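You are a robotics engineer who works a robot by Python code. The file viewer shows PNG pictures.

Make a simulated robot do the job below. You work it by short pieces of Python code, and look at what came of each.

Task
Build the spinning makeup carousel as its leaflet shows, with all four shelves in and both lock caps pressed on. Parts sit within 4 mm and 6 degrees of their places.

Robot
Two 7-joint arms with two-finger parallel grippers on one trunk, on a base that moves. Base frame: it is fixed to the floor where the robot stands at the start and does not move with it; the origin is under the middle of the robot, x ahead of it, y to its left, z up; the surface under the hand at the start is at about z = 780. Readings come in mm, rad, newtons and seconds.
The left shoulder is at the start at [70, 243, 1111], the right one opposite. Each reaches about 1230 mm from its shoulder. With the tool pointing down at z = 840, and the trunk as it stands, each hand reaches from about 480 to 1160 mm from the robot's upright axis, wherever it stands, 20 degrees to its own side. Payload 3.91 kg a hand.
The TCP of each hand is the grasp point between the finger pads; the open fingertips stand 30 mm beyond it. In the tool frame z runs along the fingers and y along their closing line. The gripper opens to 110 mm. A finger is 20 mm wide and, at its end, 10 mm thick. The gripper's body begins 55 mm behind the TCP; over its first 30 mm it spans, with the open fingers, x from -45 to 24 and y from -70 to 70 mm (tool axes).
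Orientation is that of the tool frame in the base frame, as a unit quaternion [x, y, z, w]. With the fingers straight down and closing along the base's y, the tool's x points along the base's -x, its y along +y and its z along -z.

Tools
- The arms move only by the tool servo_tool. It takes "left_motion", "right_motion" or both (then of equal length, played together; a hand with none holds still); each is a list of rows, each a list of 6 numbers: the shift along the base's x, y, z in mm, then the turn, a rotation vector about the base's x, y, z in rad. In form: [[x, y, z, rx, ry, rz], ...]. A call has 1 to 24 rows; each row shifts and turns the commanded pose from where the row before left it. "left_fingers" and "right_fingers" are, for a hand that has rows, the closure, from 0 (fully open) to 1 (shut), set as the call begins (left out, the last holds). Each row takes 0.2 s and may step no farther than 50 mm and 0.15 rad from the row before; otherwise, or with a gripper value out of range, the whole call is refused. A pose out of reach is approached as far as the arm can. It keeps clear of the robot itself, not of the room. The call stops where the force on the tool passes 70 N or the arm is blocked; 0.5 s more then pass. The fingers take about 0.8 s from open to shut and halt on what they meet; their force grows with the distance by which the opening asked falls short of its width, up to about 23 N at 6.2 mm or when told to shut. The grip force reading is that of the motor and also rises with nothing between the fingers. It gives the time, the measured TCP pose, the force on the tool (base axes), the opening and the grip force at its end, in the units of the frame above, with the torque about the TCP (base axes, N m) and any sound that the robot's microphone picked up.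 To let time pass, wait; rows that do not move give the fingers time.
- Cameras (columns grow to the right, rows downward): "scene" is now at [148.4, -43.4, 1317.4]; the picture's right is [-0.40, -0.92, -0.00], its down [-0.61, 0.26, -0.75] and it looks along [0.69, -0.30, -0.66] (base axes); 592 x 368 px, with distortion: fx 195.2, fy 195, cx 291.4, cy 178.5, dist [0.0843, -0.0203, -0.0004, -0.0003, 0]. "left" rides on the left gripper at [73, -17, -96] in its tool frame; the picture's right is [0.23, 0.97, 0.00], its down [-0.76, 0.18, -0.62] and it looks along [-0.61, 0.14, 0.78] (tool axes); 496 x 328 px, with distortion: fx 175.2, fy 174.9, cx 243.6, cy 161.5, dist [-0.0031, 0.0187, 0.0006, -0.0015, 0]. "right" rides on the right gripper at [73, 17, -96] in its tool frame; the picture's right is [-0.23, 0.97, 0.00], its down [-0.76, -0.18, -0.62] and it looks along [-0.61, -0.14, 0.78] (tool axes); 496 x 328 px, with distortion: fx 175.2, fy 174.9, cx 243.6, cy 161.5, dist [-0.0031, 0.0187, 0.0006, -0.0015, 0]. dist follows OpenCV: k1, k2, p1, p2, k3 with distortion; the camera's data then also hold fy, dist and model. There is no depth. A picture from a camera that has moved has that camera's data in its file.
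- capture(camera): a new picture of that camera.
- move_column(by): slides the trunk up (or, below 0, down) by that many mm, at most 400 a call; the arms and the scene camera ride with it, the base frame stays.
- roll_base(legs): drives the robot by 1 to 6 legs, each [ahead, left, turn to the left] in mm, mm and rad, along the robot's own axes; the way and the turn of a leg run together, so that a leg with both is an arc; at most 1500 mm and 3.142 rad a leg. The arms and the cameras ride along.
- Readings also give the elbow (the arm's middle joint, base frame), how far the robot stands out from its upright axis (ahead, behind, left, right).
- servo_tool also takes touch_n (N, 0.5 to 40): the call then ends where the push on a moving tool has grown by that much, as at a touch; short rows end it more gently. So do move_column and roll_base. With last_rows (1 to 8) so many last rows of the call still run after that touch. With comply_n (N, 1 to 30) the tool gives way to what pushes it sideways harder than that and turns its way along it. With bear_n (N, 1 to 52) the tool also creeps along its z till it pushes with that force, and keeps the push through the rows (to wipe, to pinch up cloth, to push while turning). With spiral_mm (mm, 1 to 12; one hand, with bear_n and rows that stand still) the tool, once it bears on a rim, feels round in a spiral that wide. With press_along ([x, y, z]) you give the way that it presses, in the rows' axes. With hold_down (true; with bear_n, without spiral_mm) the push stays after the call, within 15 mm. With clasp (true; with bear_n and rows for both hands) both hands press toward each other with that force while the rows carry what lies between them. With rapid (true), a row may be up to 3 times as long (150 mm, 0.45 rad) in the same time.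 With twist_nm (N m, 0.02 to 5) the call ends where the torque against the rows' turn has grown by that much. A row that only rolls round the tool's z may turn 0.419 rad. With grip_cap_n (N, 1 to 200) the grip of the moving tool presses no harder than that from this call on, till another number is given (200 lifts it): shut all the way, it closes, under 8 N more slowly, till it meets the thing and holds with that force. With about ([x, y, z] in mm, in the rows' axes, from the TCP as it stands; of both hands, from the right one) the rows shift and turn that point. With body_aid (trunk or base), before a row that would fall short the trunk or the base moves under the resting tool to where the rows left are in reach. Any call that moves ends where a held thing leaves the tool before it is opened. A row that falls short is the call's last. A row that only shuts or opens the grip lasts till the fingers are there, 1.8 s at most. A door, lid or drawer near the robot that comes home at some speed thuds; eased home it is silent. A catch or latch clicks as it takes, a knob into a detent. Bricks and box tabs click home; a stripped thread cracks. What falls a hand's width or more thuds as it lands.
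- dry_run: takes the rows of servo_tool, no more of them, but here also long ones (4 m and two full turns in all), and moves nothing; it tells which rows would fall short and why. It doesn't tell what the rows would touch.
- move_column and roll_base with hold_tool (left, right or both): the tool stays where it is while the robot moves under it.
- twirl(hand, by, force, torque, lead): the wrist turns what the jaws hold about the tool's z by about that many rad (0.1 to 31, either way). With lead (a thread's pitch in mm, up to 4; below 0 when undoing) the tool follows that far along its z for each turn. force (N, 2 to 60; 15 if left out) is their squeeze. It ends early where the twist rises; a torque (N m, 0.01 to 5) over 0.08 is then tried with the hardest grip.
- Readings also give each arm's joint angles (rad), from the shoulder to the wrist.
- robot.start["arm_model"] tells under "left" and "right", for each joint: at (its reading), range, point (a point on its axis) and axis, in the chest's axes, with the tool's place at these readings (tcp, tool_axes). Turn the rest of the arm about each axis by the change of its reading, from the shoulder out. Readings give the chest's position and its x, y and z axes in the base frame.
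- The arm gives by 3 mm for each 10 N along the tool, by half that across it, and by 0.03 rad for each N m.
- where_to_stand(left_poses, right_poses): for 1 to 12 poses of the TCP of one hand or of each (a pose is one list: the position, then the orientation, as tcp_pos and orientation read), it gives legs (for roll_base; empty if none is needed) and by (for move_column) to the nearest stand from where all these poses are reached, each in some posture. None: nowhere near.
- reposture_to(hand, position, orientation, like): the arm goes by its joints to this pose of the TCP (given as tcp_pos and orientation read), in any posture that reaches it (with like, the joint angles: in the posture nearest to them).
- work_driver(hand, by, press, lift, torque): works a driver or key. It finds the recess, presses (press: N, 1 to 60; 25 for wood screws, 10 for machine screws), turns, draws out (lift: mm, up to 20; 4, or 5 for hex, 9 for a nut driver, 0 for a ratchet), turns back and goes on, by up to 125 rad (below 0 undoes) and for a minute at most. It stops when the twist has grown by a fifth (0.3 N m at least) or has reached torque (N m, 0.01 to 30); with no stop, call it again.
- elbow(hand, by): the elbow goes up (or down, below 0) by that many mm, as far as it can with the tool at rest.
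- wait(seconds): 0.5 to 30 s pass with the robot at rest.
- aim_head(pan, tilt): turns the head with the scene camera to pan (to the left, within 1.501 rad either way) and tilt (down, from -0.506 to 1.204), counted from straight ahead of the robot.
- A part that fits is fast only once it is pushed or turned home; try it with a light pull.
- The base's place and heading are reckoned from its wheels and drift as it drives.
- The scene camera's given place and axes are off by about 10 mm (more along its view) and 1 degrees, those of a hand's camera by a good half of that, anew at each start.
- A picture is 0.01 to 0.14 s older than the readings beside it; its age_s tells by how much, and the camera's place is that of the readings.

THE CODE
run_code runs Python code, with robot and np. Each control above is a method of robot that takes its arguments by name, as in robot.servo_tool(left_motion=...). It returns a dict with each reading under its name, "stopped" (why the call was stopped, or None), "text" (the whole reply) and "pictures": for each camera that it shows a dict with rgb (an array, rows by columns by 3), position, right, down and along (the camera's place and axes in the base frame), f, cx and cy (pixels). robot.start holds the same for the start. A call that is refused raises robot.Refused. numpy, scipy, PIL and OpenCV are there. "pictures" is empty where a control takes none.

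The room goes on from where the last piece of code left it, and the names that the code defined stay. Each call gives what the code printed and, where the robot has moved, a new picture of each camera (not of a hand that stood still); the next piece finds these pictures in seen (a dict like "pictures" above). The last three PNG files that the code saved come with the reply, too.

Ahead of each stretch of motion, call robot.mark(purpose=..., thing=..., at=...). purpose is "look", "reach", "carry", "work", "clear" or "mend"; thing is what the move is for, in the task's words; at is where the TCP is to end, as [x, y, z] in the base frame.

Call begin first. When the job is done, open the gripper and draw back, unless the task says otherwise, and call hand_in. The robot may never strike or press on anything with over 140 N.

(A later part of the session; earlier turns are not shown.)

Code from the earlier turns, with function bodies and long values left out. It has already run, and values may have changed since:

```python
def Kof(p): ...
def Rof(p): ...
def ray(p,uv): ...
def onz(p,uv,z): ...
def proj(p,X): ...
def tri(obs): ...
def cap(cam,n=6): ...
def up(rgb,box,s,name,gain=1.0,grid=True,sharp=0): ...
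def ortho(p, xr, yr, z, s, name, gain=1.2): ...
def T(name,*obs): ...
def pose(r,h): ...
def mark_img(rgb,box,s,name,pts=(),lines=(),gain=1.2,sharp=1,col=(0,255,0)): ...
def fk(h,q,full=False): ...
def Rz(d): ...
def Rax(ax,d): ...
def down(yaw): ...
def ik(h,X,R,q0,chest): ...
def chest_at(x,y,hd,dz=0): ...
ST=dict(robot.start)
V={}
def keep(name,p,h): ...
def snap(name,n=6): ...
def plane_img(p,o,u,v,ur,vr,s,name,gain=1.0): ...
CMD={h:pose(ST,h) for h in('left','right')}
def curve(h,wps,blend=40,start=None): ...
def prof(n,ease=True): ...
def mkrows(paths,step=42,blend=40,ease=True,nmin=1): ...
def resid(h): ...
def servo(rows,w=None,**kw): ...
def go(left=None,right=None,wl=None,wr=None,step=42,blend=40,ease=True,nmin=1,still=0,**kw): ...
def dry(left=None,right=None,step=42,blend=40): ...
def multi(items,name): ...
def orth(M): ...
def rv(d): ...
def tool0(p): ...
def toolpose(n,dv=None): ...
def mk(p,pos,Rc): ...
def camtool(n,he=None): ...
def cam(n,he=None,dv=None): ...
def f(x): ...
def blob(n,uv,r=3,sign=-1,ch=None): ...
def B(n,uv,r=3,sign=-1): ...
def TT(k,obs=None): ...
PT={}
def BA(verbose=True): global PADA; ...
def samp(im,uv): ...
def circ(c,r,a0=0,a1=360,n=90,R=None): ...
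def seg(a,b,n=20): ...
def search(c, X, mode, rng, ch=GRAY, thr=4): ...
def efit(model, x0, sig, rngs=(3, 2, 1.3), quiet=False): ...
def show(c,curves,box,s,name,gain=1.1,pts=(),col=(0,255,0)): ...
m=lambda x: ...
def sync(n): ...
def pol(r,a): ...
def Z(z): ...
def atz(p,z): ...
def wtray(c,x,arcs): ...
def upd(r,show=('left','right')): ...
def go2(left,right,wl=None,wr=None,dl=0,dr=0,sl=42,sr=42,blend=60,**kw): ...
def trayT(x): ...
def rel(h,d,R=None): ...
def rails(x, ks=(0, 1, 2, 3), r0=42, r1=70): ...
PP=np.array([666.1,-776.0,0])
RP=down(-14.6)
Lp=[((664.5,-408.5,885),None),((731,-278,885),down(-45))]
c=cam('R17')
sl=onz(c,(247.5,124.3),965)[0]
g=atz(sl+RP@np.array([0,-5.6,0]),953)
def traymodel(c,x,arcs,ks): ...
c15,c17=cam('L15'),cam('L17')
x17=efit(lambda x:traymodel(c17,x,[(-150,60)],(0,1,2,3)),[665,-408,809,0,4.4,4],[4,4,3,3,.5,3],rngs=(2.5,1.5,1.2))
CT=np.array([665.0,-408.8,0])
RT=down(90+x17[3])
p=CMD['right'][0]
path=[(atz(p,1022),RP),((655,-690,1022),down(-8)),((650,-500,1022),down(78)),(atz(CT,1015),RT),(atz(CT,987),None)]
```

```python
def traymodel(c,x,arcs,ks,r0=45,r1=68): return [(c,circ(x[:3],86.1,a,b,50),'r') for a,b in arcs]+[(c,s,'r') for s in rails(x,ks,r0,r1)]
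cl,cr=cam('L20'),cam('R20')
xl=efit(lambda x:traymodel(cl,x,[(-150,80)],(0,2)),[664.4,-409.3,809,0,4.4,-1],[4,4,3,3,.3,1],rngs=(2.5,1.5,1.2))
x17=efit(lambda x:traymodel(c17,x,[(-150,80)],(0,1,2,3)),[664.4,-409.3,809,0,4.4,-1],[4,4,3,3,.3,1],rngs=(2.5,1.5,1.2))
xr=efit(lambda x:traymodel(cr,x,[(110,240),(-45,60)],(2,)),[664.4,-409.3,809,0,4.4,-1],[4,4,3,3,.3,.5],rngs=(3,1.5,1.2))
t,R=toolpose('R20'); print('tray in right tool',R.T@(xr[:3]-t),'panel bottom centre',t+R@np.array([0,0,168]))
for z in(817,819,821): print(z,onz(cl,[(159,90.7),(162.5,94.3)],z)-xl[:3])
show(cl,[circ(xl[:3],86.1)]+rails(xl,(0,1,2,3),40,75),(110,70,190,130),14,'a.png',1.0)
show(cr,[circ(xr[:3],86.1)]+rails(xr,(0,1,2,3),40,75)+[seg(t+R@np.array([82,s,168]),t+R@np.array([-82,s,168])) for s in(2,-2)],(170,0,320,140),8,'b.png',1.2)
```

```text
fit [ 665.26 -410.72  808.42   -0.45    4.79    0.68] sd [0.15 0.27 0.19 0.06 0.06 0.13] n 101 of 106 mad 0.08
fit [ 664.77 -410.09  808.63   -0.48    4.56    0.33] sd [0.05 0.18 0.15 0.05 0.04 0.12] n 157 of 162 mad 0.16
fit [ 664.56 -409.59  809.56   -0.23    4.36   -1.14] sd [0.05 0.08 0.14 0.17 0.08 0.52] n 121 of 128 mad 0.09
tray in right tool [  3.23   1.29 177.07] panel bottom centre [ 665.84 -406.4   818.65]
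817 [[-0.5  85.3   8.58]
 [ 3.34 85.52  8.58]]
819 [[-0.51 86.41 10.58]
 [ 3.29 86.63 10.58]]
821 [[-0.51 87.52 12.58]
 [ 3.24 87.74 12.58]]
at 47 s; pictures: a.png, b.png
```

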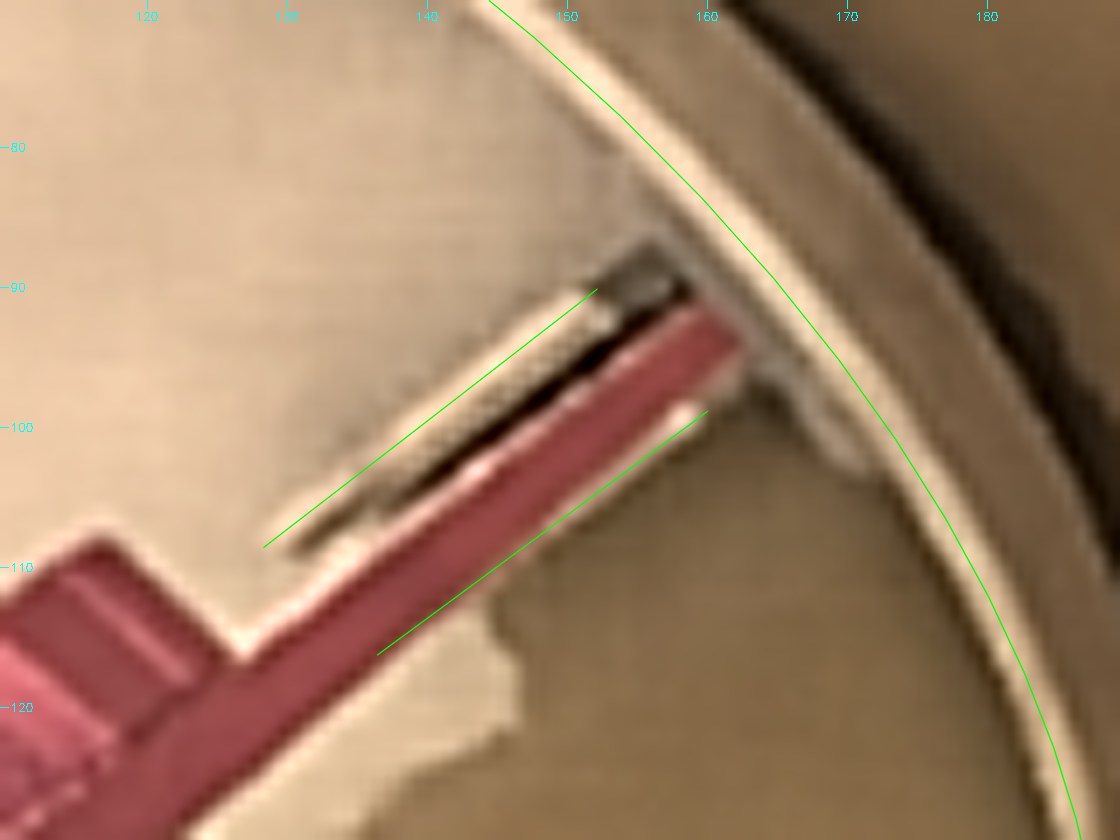

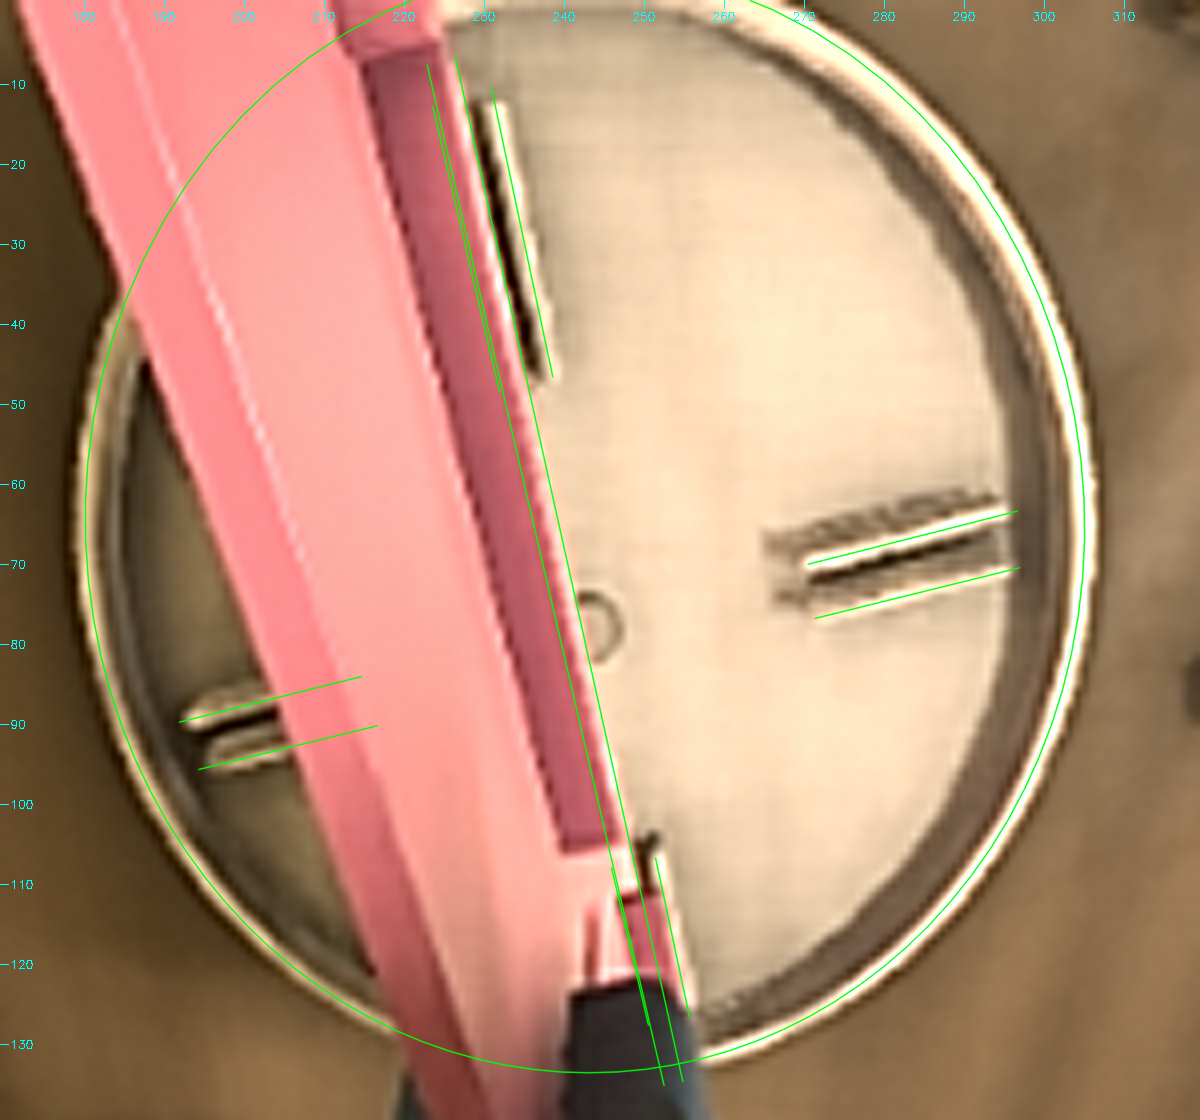

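```python
r=go(right=[rel('right',(-1.2,-3.6,-7))],step=5)
snap('R21');snap('L21')
cl,cr=cam('L21'),cam('R21')
xl=efit(lambda x:traymodel(cl,x,[(-150,80)],(0,2)),xl,[4,4,3,3,.3,1],rngs=(2.5,1.5,1.2))
xr=efit(lambda x:traymodel(cr,x,[(110,240),(-45,60)],(2,)),xr,[4,4,3,3,.3,.5],rngs=(3,1.5,1.2))
t,R=toolpose('R21'); print('tray in right tool',R.T@(xr[:3]-t))
multi([('L17',(125,75,180,125),14,1.0),('L21',(125,75,180,125),14,1.0)],'a.png')
```

```text
t 48.0 right [ 666.1 -410.8  979.3] ypr [89.76 -0.08 -0.08] F [-0.5, -0.4, -2.0] M [0.01, -0.01, -0.01] w 3.9 g 22.9 q [ 1.43  0.96 -1.27  2.2   1.6  -1.77 -0.33]
   resid right [ 2.3  1.6 -0.7] [ 0.08 -0.08 -0.19]
R21 cam in tool [ 73.53  15.45 -95.33]
L21 cam in tool [ 71.83 -17.55 -95.1 ]
fit [ 665.26 -410.75  808.42   -0.47    4.8     0.68] sd [0.15 0.25 0.19 0.06 0.06 0.13] n 98 of 106 mad 0.1
fit [ 665.64 -410.64  809.26   -0.28    4.36   -1.22] sd [0.05 0.08 0.13 0.17 0.07 0.5 ] n 124 of 128 mad 0.02
tray in right tool [ -0.18   1.51 169.71]
at 48 s; pictures: scene, right, a.png
```

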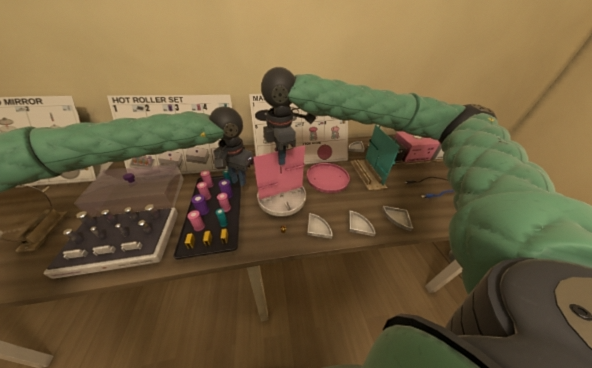

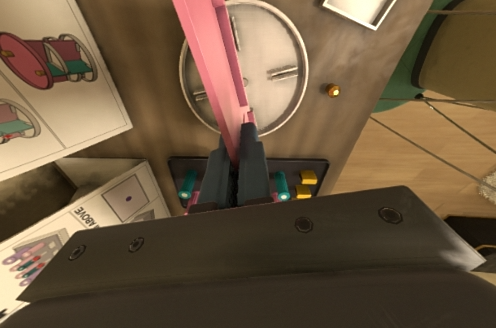

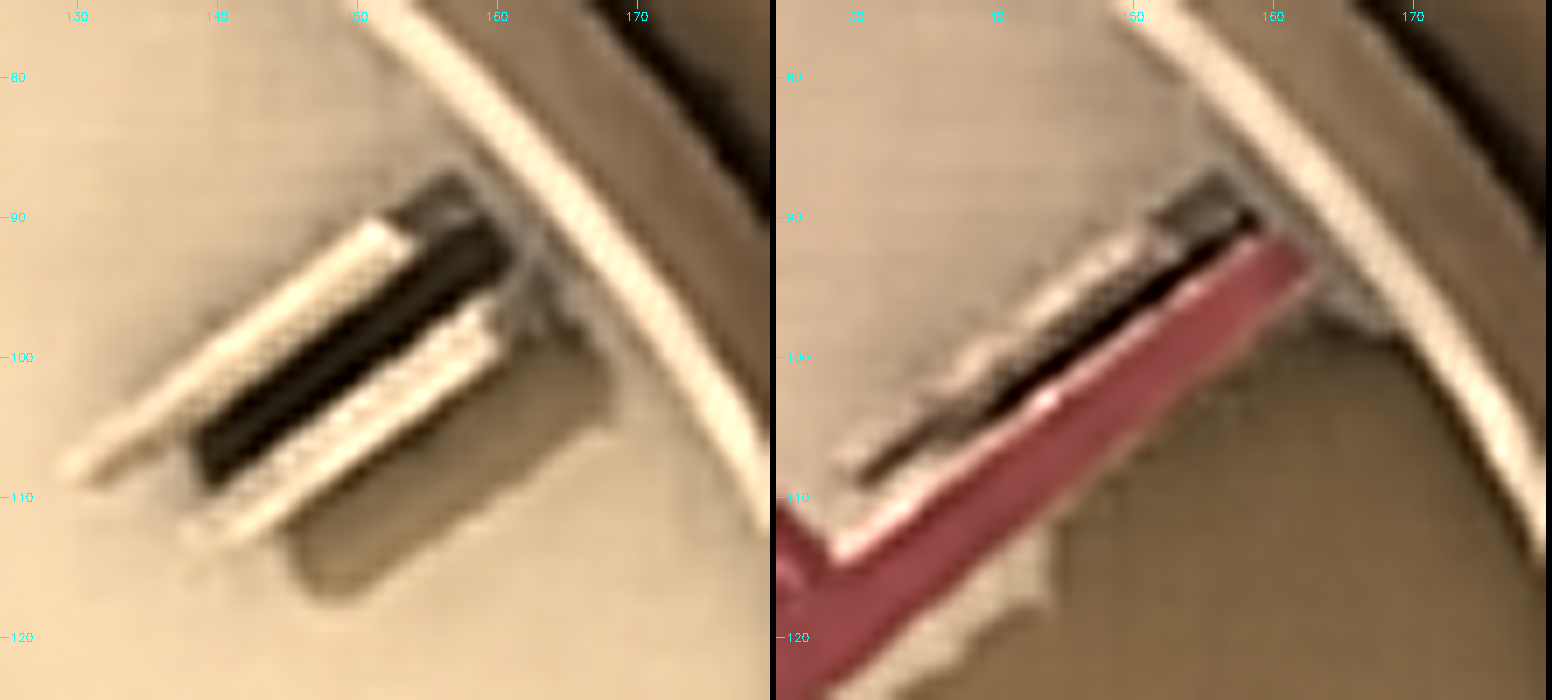

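```python
r=servo({'right':[[-1.7,0,-1,0,0,0],[0,0,-2,0,0,0],[0,0,-2,0,0,0]]},touch_n=7)
snap('R22');snap('L22')
cr=cam('R22')
xr=efit(lambda x:traymodel(cr,x,[(110,240),(-45,60)],(2,)),xr,[4,4,3,3,.3,.5],rngs=(3,1.5,1.2))
t,R=toolpose('R22'); print('tray in right tool',R.T@(xr[:3]-t))
multi([('L21',(125,75,180,125),14,1.0),('L22',(125,75,180,125),14,1.0)],'a.png')
```

```text
t 49.1 right [ 662.9 -411.1  975.3] ypr [89.76 -0.08 -0.24] F [-0.4, 0.6, -2.5] M [-0.01, -0.02, -0.01] w 3.9 g 22.6 q [ 1.42  0.96 -1.27  2.21  1.6  -1.76 -0.33]
   resid right [0.8 1.3 0.3] [ 0.08 -0.24 -0.19]
R22 cam in tool [ 73.14  16.49 -95.47]
L22 cam in tool [ 71.76 -17.48 -95.  ]
fit [ 664.2  -410.59  809.55   -0.24    4.35   -1.24] sd [0.05 0.08 0.14 0.17 0.08 0.49] n 124 of 128 mad 0.09
tray in right tool [ -0.25  -0.45 165.5 ]
at 49 s; pictures: scene, right, a.png
```

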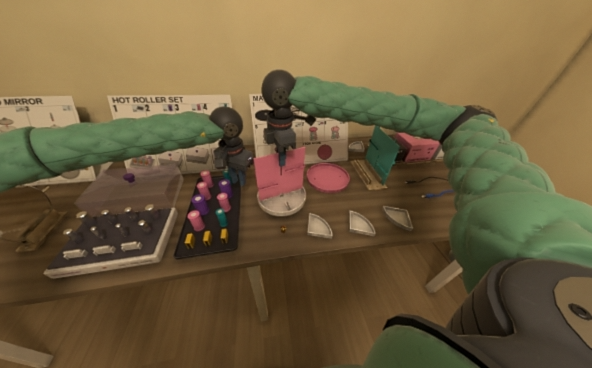

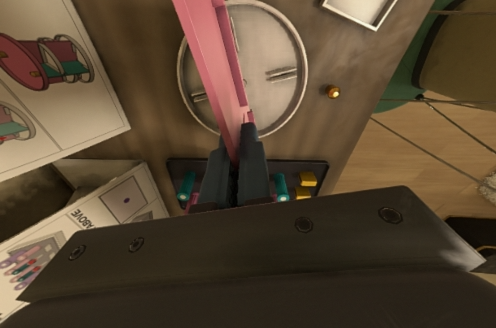

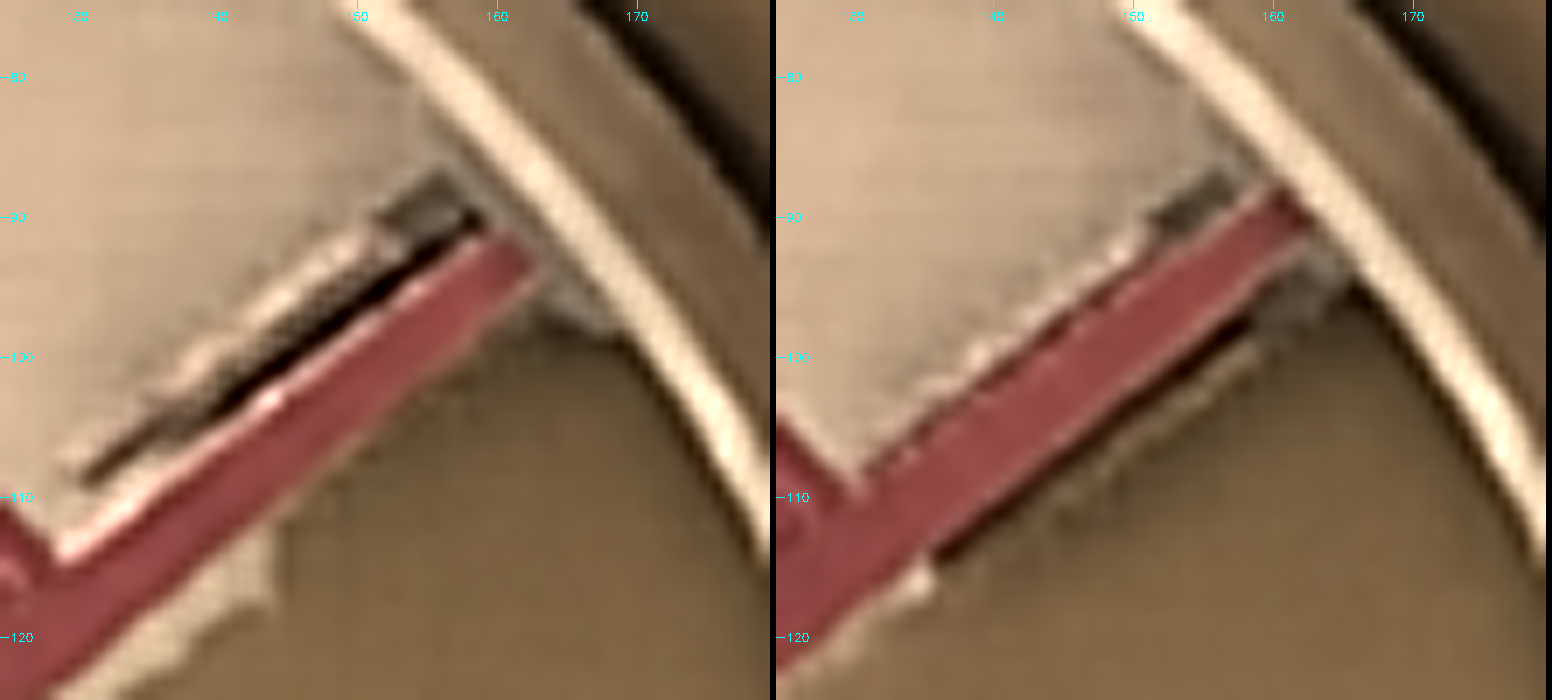

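```python
robot.mark(purpose='work',thing='pink panel',at=[663,-411,964])
r=servo({'right':[[0,0,-2,0,0,0]]*8+[[0]*6]*2},touch_n=22)
snap('R23');snap('L23')
cr=cam('R23')
xr=efit(lambda x:traymodel(cr,x,[(110,230),(-45,60)],(2,)),xr,[4,4,3,3,.3,.5],rngs=(3,1.5,1.2))
t,R=toolpose('R23'); print('tray in right tool',R.T@(xr[:3]-t))
multi([('L22',(80,70,200,170),7,1.0),('L23',(80,70,200,170),7,1.0)],'a.png')
```

```text
{'left_mean force': [-0.18, -0.56, -0.43], 'right_mean force': [0.37, -3.82, 12.1]}
t 51.3 right [ 662.1 -412.2  963.4] ypr [89.76 -0.16 -0.16] F [0.9, -3.8, 12.4] M [0.22, -0.03, -0.02] w 3.9 g 22.7 q [ 1.41  0.96 -1.27  2.21  1.58 -1.75 -0.33]
   resid right [0.  0.2 4.4] [ 0.16 -0.16 -0.19]
R23 cam in tool [ 73.99  15.71 -96.75]
L23 cam in tool [ 70.63 -16.63 -95.  ]
fit [ 663.52 -410.45  809.73   -0.45    4.39   -1.34] sd [0.05 0.09 0.13 0.18 0.07 0.5 ] n 123 of 128 mad 0.09
tray in right tool [ -1.79  -0.24 154.06]
at 51 s; pictures: scene, right, a.png
```

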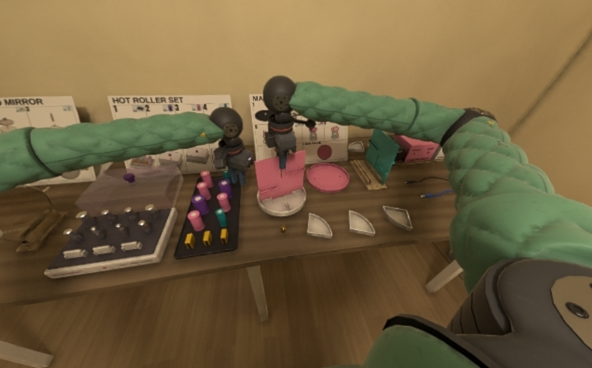

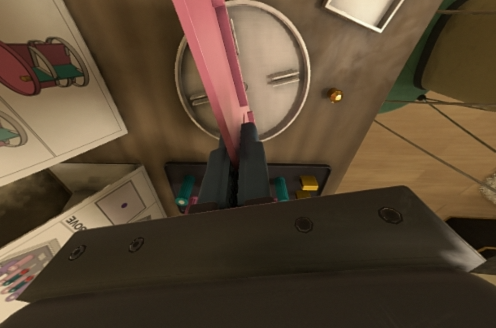

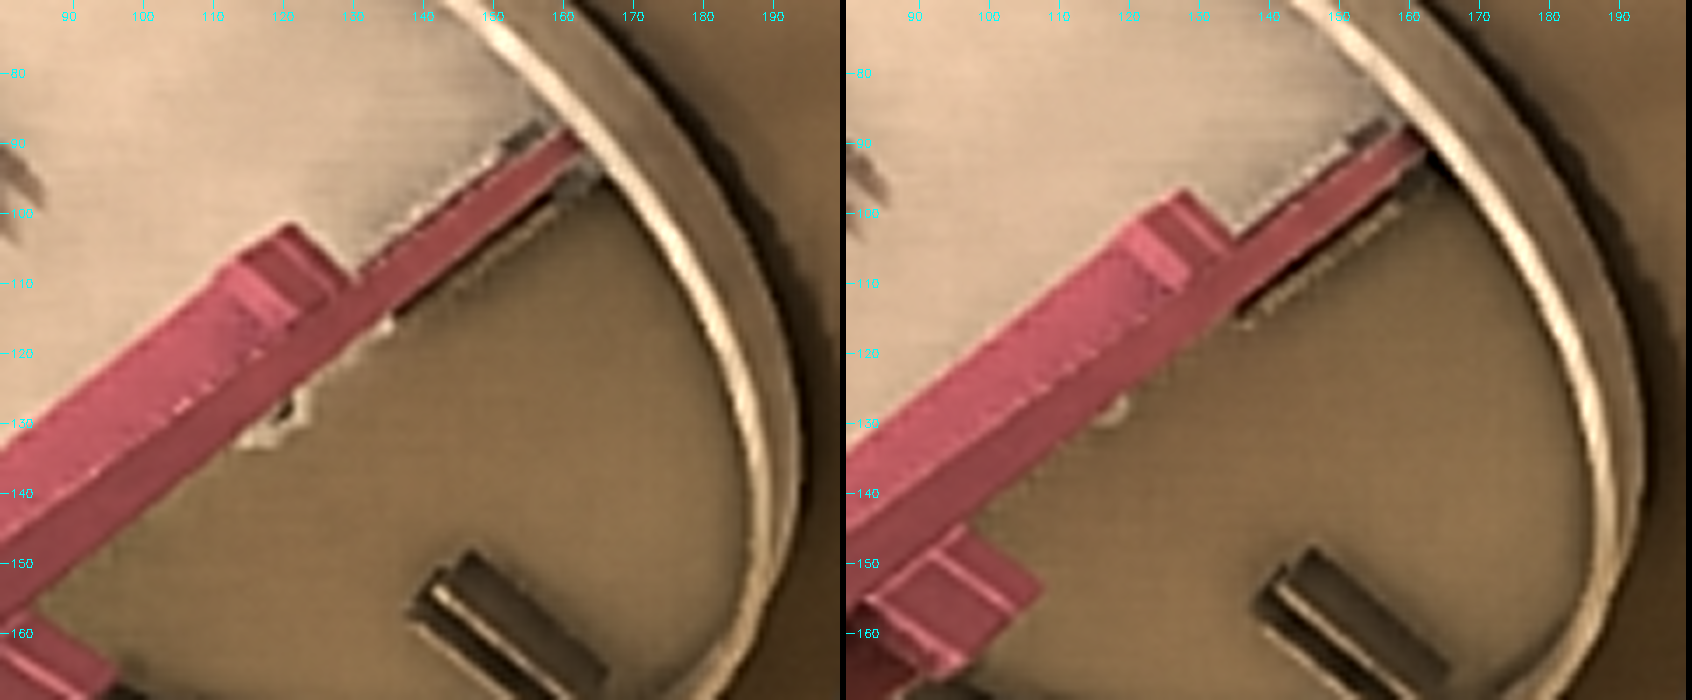

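```python
r=servo({'right':[[0,0,-1.5,0,0,0]]*2+[[0]*6]*2},touch_n=20)
r=servo({'right':[[0,0,3.5,0,0,0]]*3+[[0]*6]*3})
snap('R24');snap('L24')
cr=cam('R24')
xr=efit(lambda x:traymodel(cr,x,[(110,230),(-45,60)],(2,)),xr,[4,4,3,3,.3,.5],rngs=(3,1.5,1.2))
t,R=toolpose('R24'); print('tray in right tool',R.T@(xr[:3]-t))
multi([('L23',(80,70,210,170),7,1.0),('L24',(80,70,210,170),7,1.0)],'a.png')
```

```text
{'left_mean force': [0.23, 0.26, 0.13], 'right_mean force': [-0.45, -4.62, 17.41]}
t 52.3 right [ 662.3 -412.1  963.4] ypr [89.76 -0.24 -0.08] F [-0.5, -3.4, 17.9] M [0.26, -0.04, 0.01] w 3.9 g 23.8 q [ 1.41  0.96 -1.27  2.21  1.58 -1.75 -0.33]
   resid right [0.2 0.3 7.4] [ 0.24 -0.08 -0.19]
{'left_mean force': [0.08, 0.14, 0.15], 'right_mean force': [1.0, 0.36, -1.61]}
t 53.6 right [ 660.9 -412.1  967.2] ypr [89.68  0.24 -0.08] F [1.2, 0.4, -1.6] M [0.01, -0.15, -0.02] w 3.9 g 22.8 q [ 1.41  0.96 -1.27  2.21  1.58 -1.76 -0.33]
   resid right [-1.2  0.3  0.7] [-0.24 -0.08 -0.27]
R24 cam in tool [ 73.59  14.45 -95.81]
L24 cam in tool [ 70.7  -16.55 -95.  ]
fit [ 662.92 -410.46  810.39   -0.38    4.39   -1.43] sd [0.05 0.09 0.13 0.18 0.07 0.5 ] n 123 of 128 mad 0.09
tray in right tool [ -2.44  -0.27 156.75]
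at 54 s; pictures: scene, a.png
```

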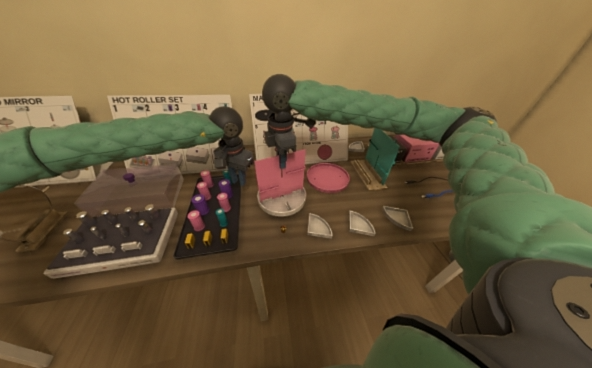

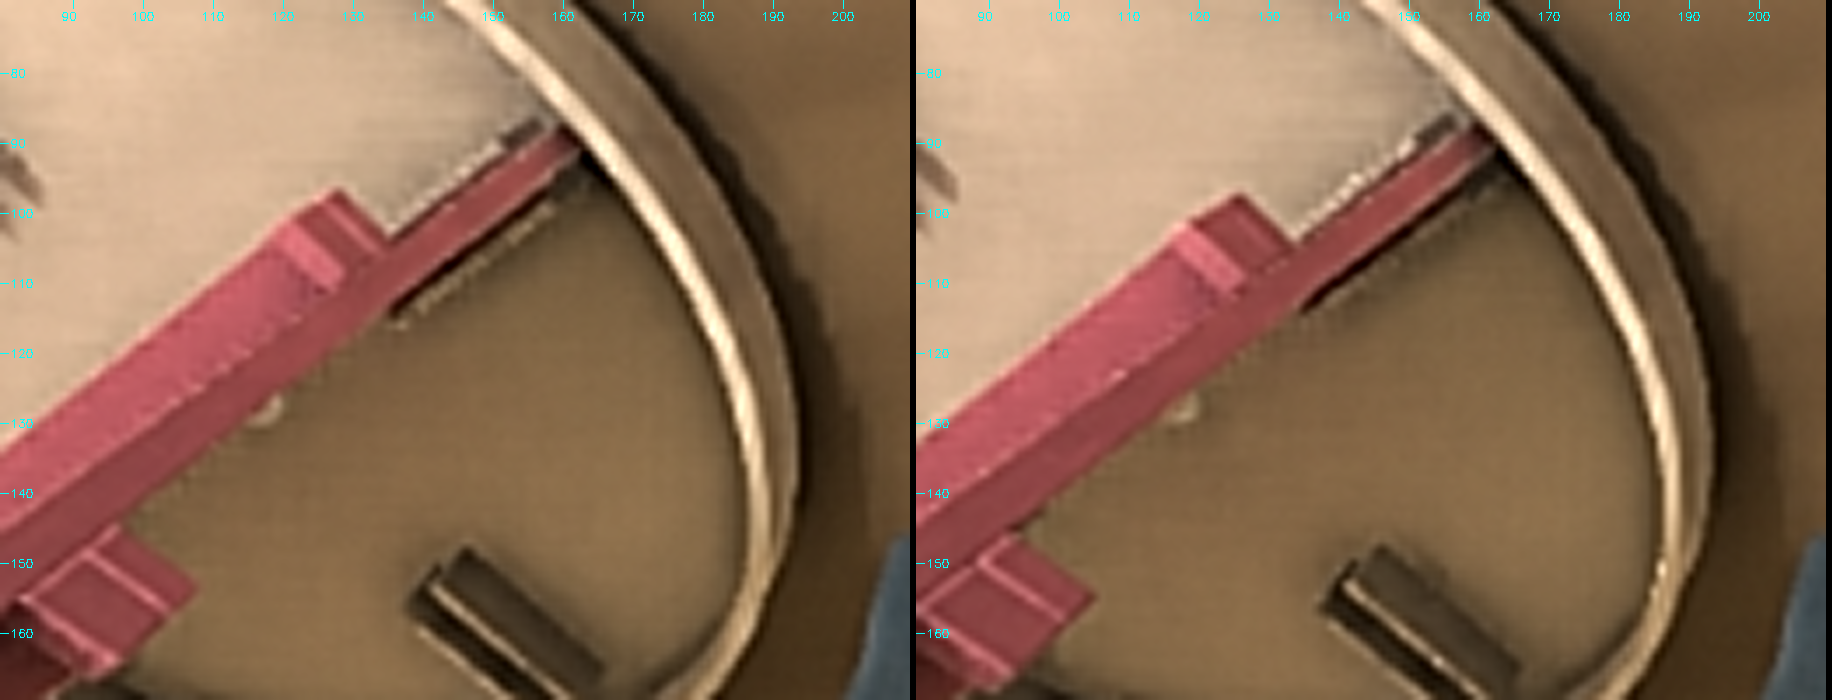

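```python
r=servo({'right':[[.9,1.6,0,0,0,0]]+[[0,0,-3,0,0,0]]*4+[[0]*6]*2},touch_n=30)
if not r['stopped']: r=servo({'right':[[0,0,4,0,0,0]]*2})
snap('L25')
robot.mark(purpose='clear',thing='pink panel',at=[663,-411,1040])
r=servo({'right':[[0]*6]},{'right':30})
snap('R26');snap('L26')
multi([('L25',(0,70,210,240),4.5,1.0),('L26',(0,70,210,240),4.5,1.0)],'a.png')
```

```text
{'left_mean force': [-0.06, 0.25, -0.26], 'right_mean force': [-1.02, -4.18, 22.08]}
t 55.4 right [ 663.5 -410.9  964.2] ypr [89.68 -0.24  0.24] F [-0.5, -4.4, 22.3] M [0.21, 0.14, 0.01] w 3.9 g 23.1 q [ 1.4   0.96 -1.27  2.2   1.58 -1.75 -0.33]
   resid right [ 0.5 -0.1  9.7] [ 0.24  0.24 -0.27]
t 56.3 right [ 662.3 -409.4  964.1] ypr [89.84  0.08  0.08] F [-0.5, -0.4, 1.5] M [0.14, 0.0, 0.01] w 3.9 g 22.9 q [ 1.4   0.95 -1.27  2.21  1.58 -1.76 -0.33]
   resid right [-0.7  1.4  1.6] [-0.08  0.08 -0.11]
L25 cam in tool [ 70.63 -16.63 -95.  ]
{'left_mean force': [-0.06, -0.01, -0.21], 'right_mean force': [0.17, -0.54, 1.17]}
t 56.8 right [ 662.2 -409.2  962.4] ypr [89.84  0.08 -0.41] F [-0.8, 0.4, 0.2] M [0.0, 0.01, 0.0] w 29.9 g 0.0 q [ 1.4   0.96 -1.27  2.21  1.57 -1.76 -0.33]
   resid right [-0.8  1.6 -0.1] [-0.08 -0.41 -0.11]
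R26 cam in tool [ 73.18  14.61 -96.  ]
L26 cam in tool [ 70.77 -16.63 -95.1 ]
at 57 s; pictures: scene, right, a.png
```

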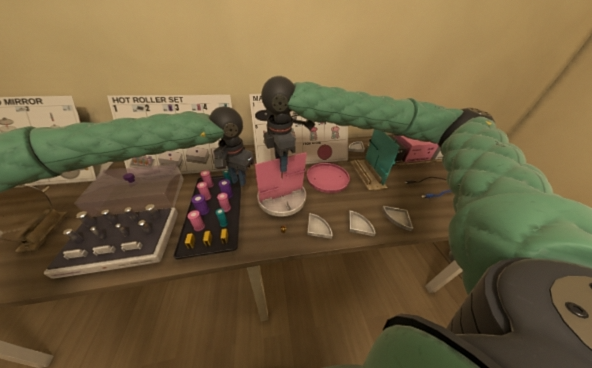

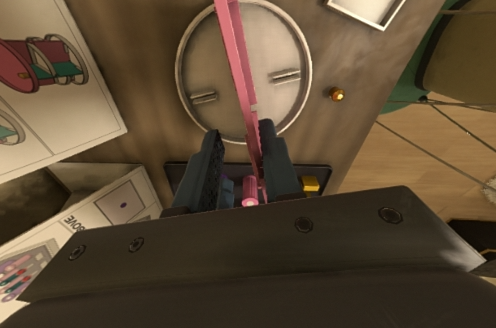

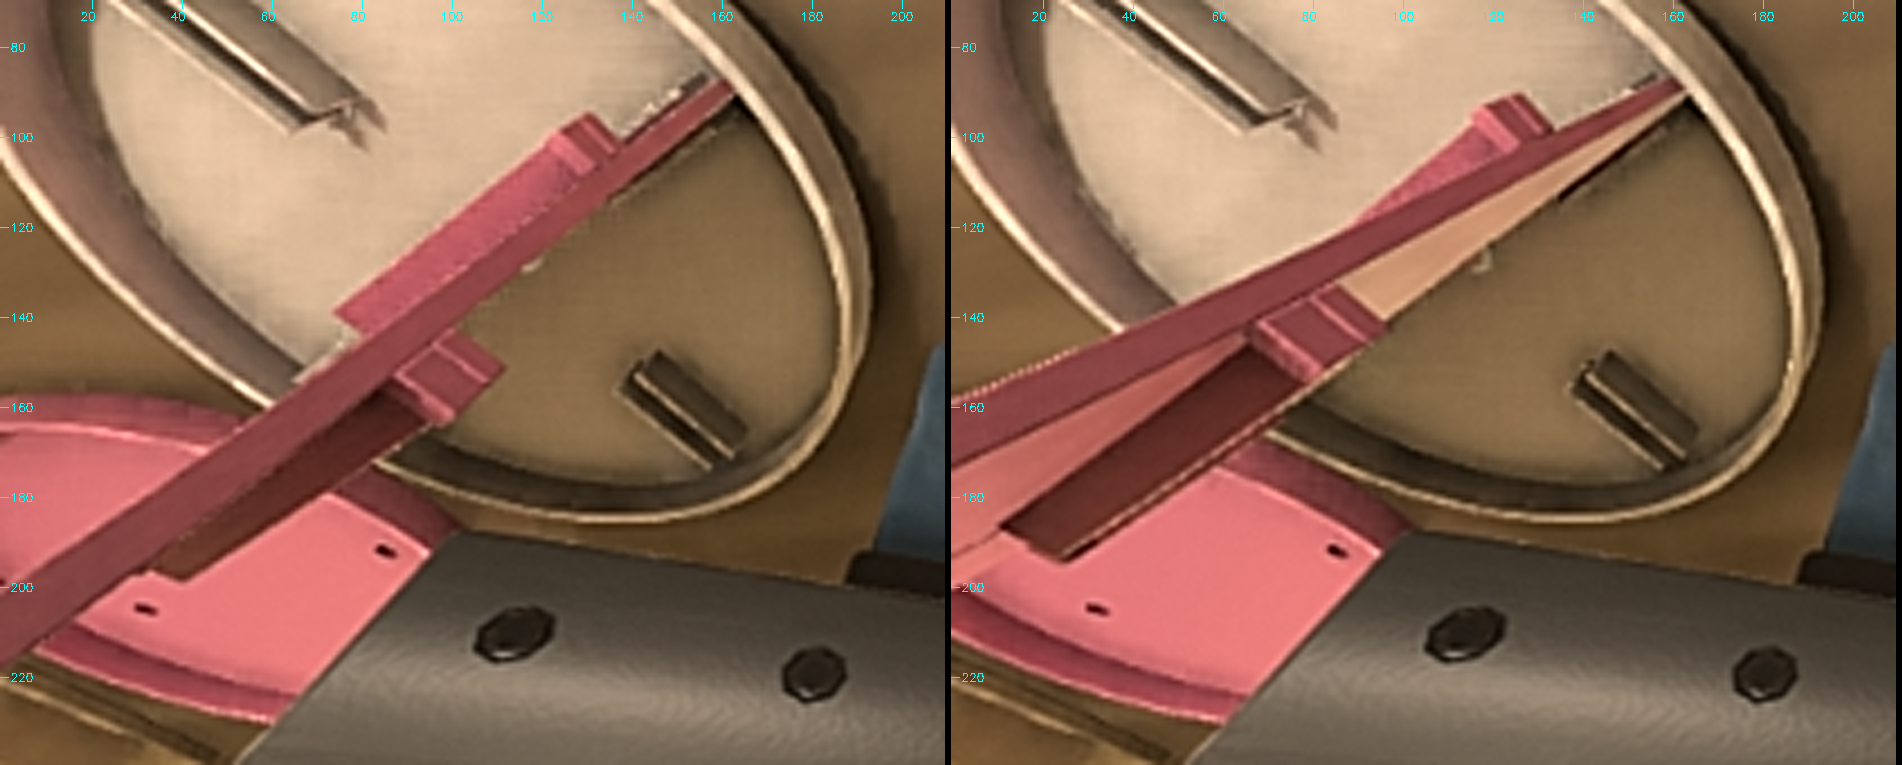

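```python
r=servo({'right':[[0,0,3,0,0,0]]*2},{'right':50})
snap('R27');snap('L27')
multi([('L26',(0,70,210,240),4.5,1.0),('L27',(0,70,210,240),4.5,1.0)],'a.png')
multi([('R26',(170,0,320,220),5,1.3),('R27',(170,0,320,220),5,1.3)],'b.png')
```

```text
t 57.6 right [ 663.5 -408.9  968.2] ypr [89.68  0.08 -0.24] F [-0.6, -0.2, 0.2] M [0.01, 0.03, -0.04] w 49.8 g 0.0 q [ 1.41  0.95 -1.27  2.21  1.58 -1.76 -0.33]
   resid right [ 0.5  1.9 -0.3] [-0.08 -0.24 -0.27]
R27 cam in tool [ 72.83  15.98 -95.87]
L27 cam in tool [ 70.63 -16.63 -95.  ]
at 58 s; pictures: scene, right, a.png, b.png
```

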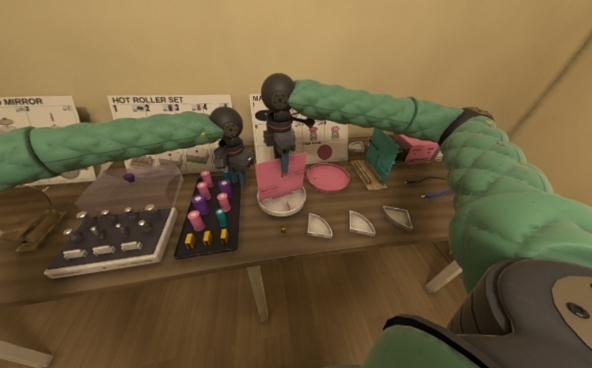

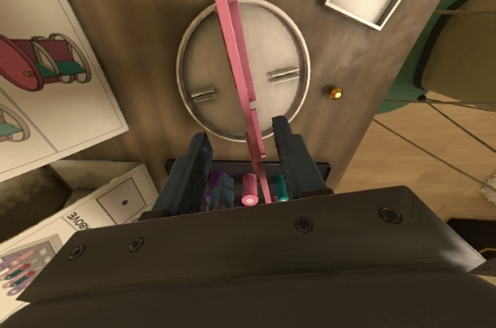

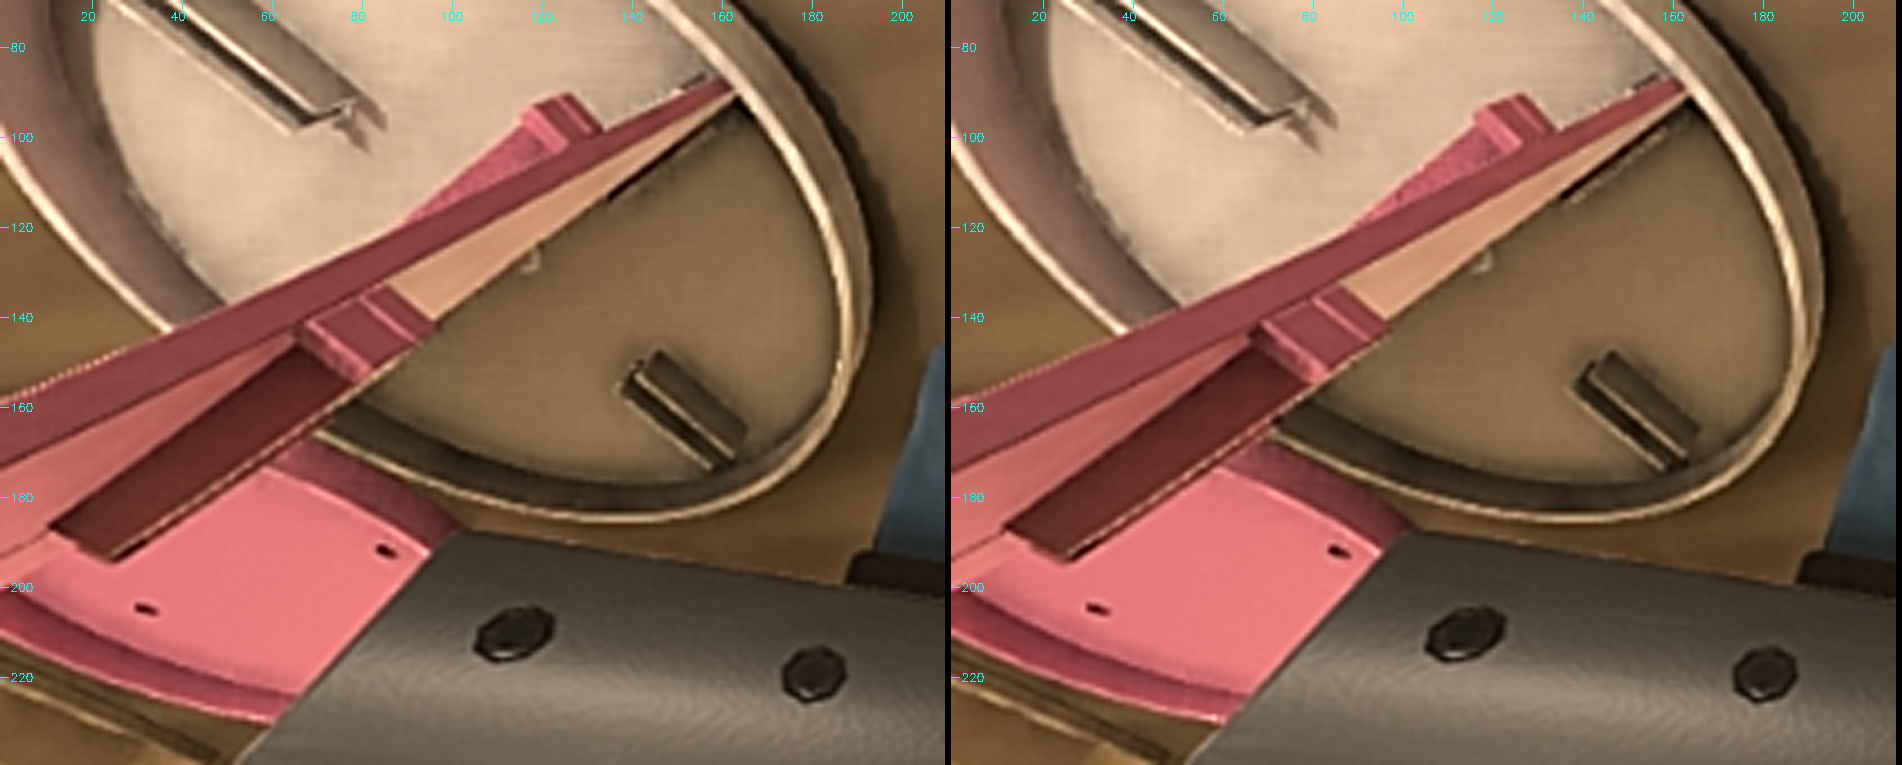

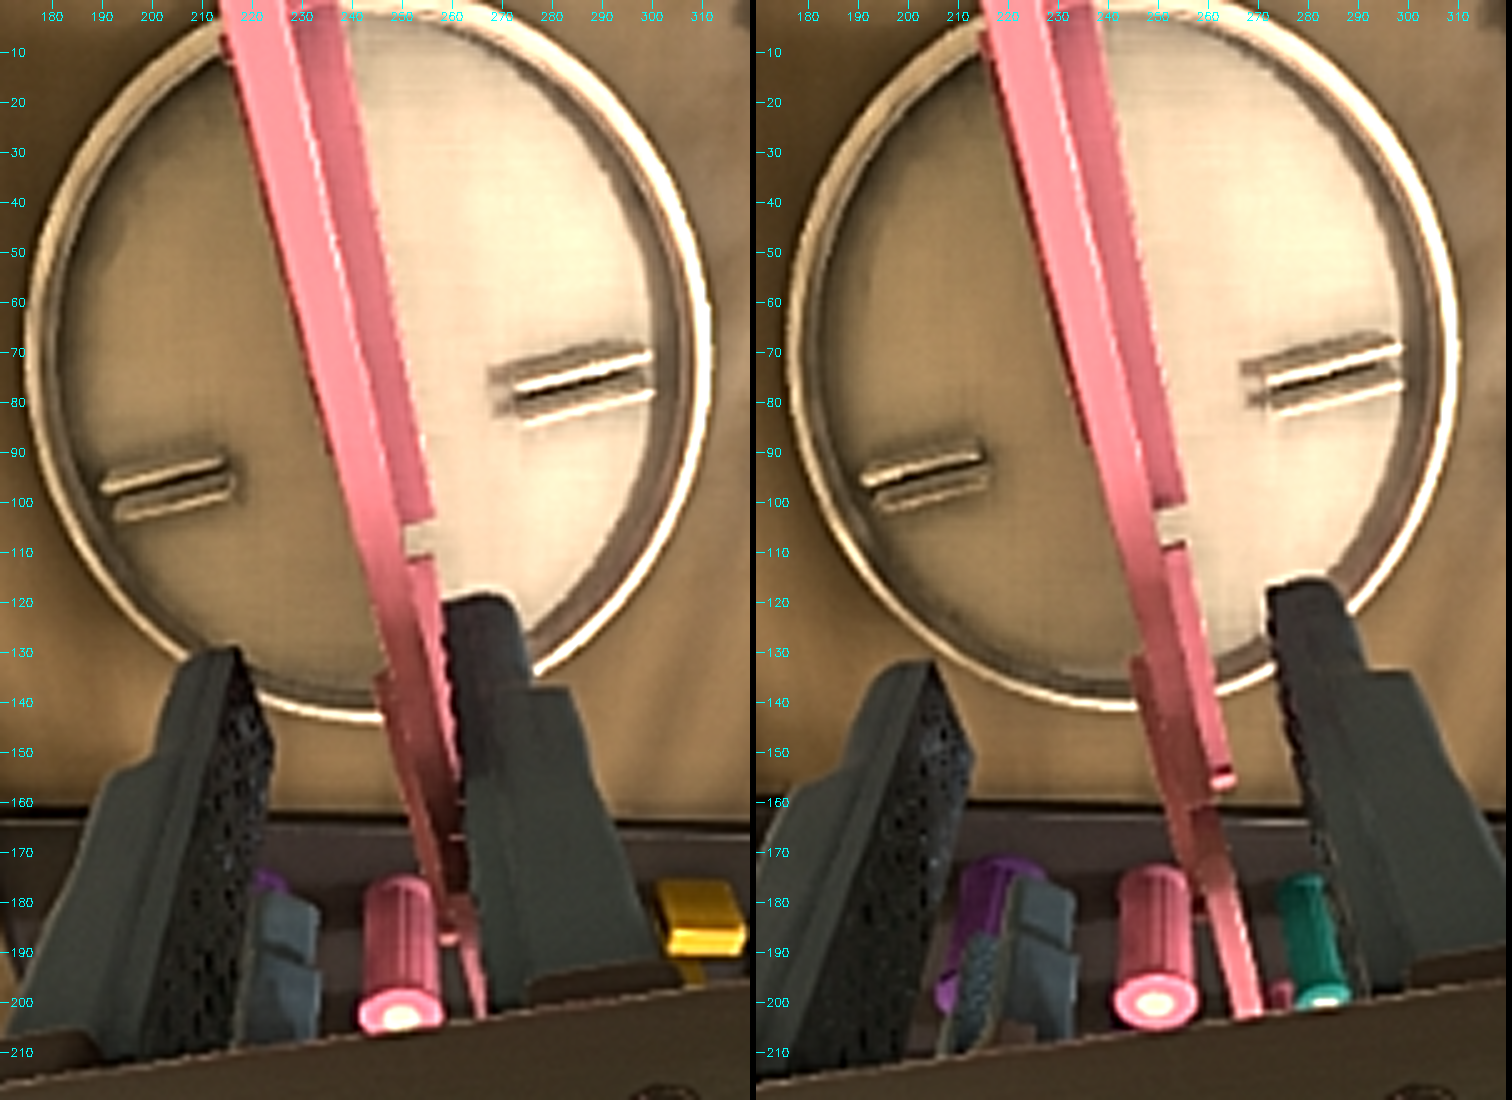

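```python
r=go(right=[rel('right',(0,0,62))],wr=32,step=30)
snap('R28')
GP=np.array([654.8,-820.4,0])+RP@np.array([0,-5.2,0])
CMD['right']=((toolpose('R28')[0]+CMD['right'][0])/2,CMD['right'][1])
robot.mark(purpose='reach',thing='green panel',at=atz(GP,953).tolist())
r=go2([((717,-262,1005),down(-45))],[((660,-600,1045),down(40)),(atz(GP,1045),RP),(atz(GP,1018),None)],dl=3,sl=25,blend=30)
snap('R29');snap('L29');snap('S29')
up(V['R28']['rgb'],(170,0,320,220),6,'a.png',1.3,sharp=1)
c=cam('R29'); show(c,[seg(PT['grNT'],PT['grFT'])],(150,0,330,220),6,'b.png',1.4,pts=[PT['peg1'],PT['peg2']])
up(V['L29']['rgb'],(0,0,260,220),6,'c.png',1.2,sharp=1)
```

```text
t 58.8 right [ 663.2 -408.9 1031.4] ypr [89.68 -0.   -0.32] F [-0.4, 0.1, -0.1] M [-0.01, 0.0, 0.01] w 31.6 g 0.1 q [ 1.5   0.94 -1.23  2.19  1.69 -1.82 -0.31]
   resid right [0.2 1.9 0.9] [-0.   -0.32 -0.27]
R28 cam in tool [ 74.1   16.34 -95.5 ]
rows 17
t 62.6 left [ 716.4 -261.1 1005.1] ypr [-45.18  -0.02   0.26] F [-0.5, 0.6, -1.1] M [-0.01, 0.01, 0.01] w 22.4 g 0.1 q [ 1.66  0.42 -1.5   1.9  -1.47  1.65 -2.45]
t 62.6 right [ 652.6 -824.5 1017.3] ypr [-14.7    0.1   -0.13] F [0.5, -0.3, -0.8] M [0.0, 0.03, -0.01] w 31.6 g 0.0 q [ 1.38  1.53 -1.17  1.92  1.63 -1.77  0.66]
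   resid left [-0.6  0.9  0.1] [ 0.17 -0.19 -0.18]
   resid right [-0.89  0.93 -0.7 ] [-0.1   0.13 -0.1 ]
R29 cam in tool [ 72.51  17.81 -96.82]
L29 cam in tool [ 72.39 -18.25 -95.7 ]
at 63 s; pictures: scene, right, left, a.png, b.png, c.png
```

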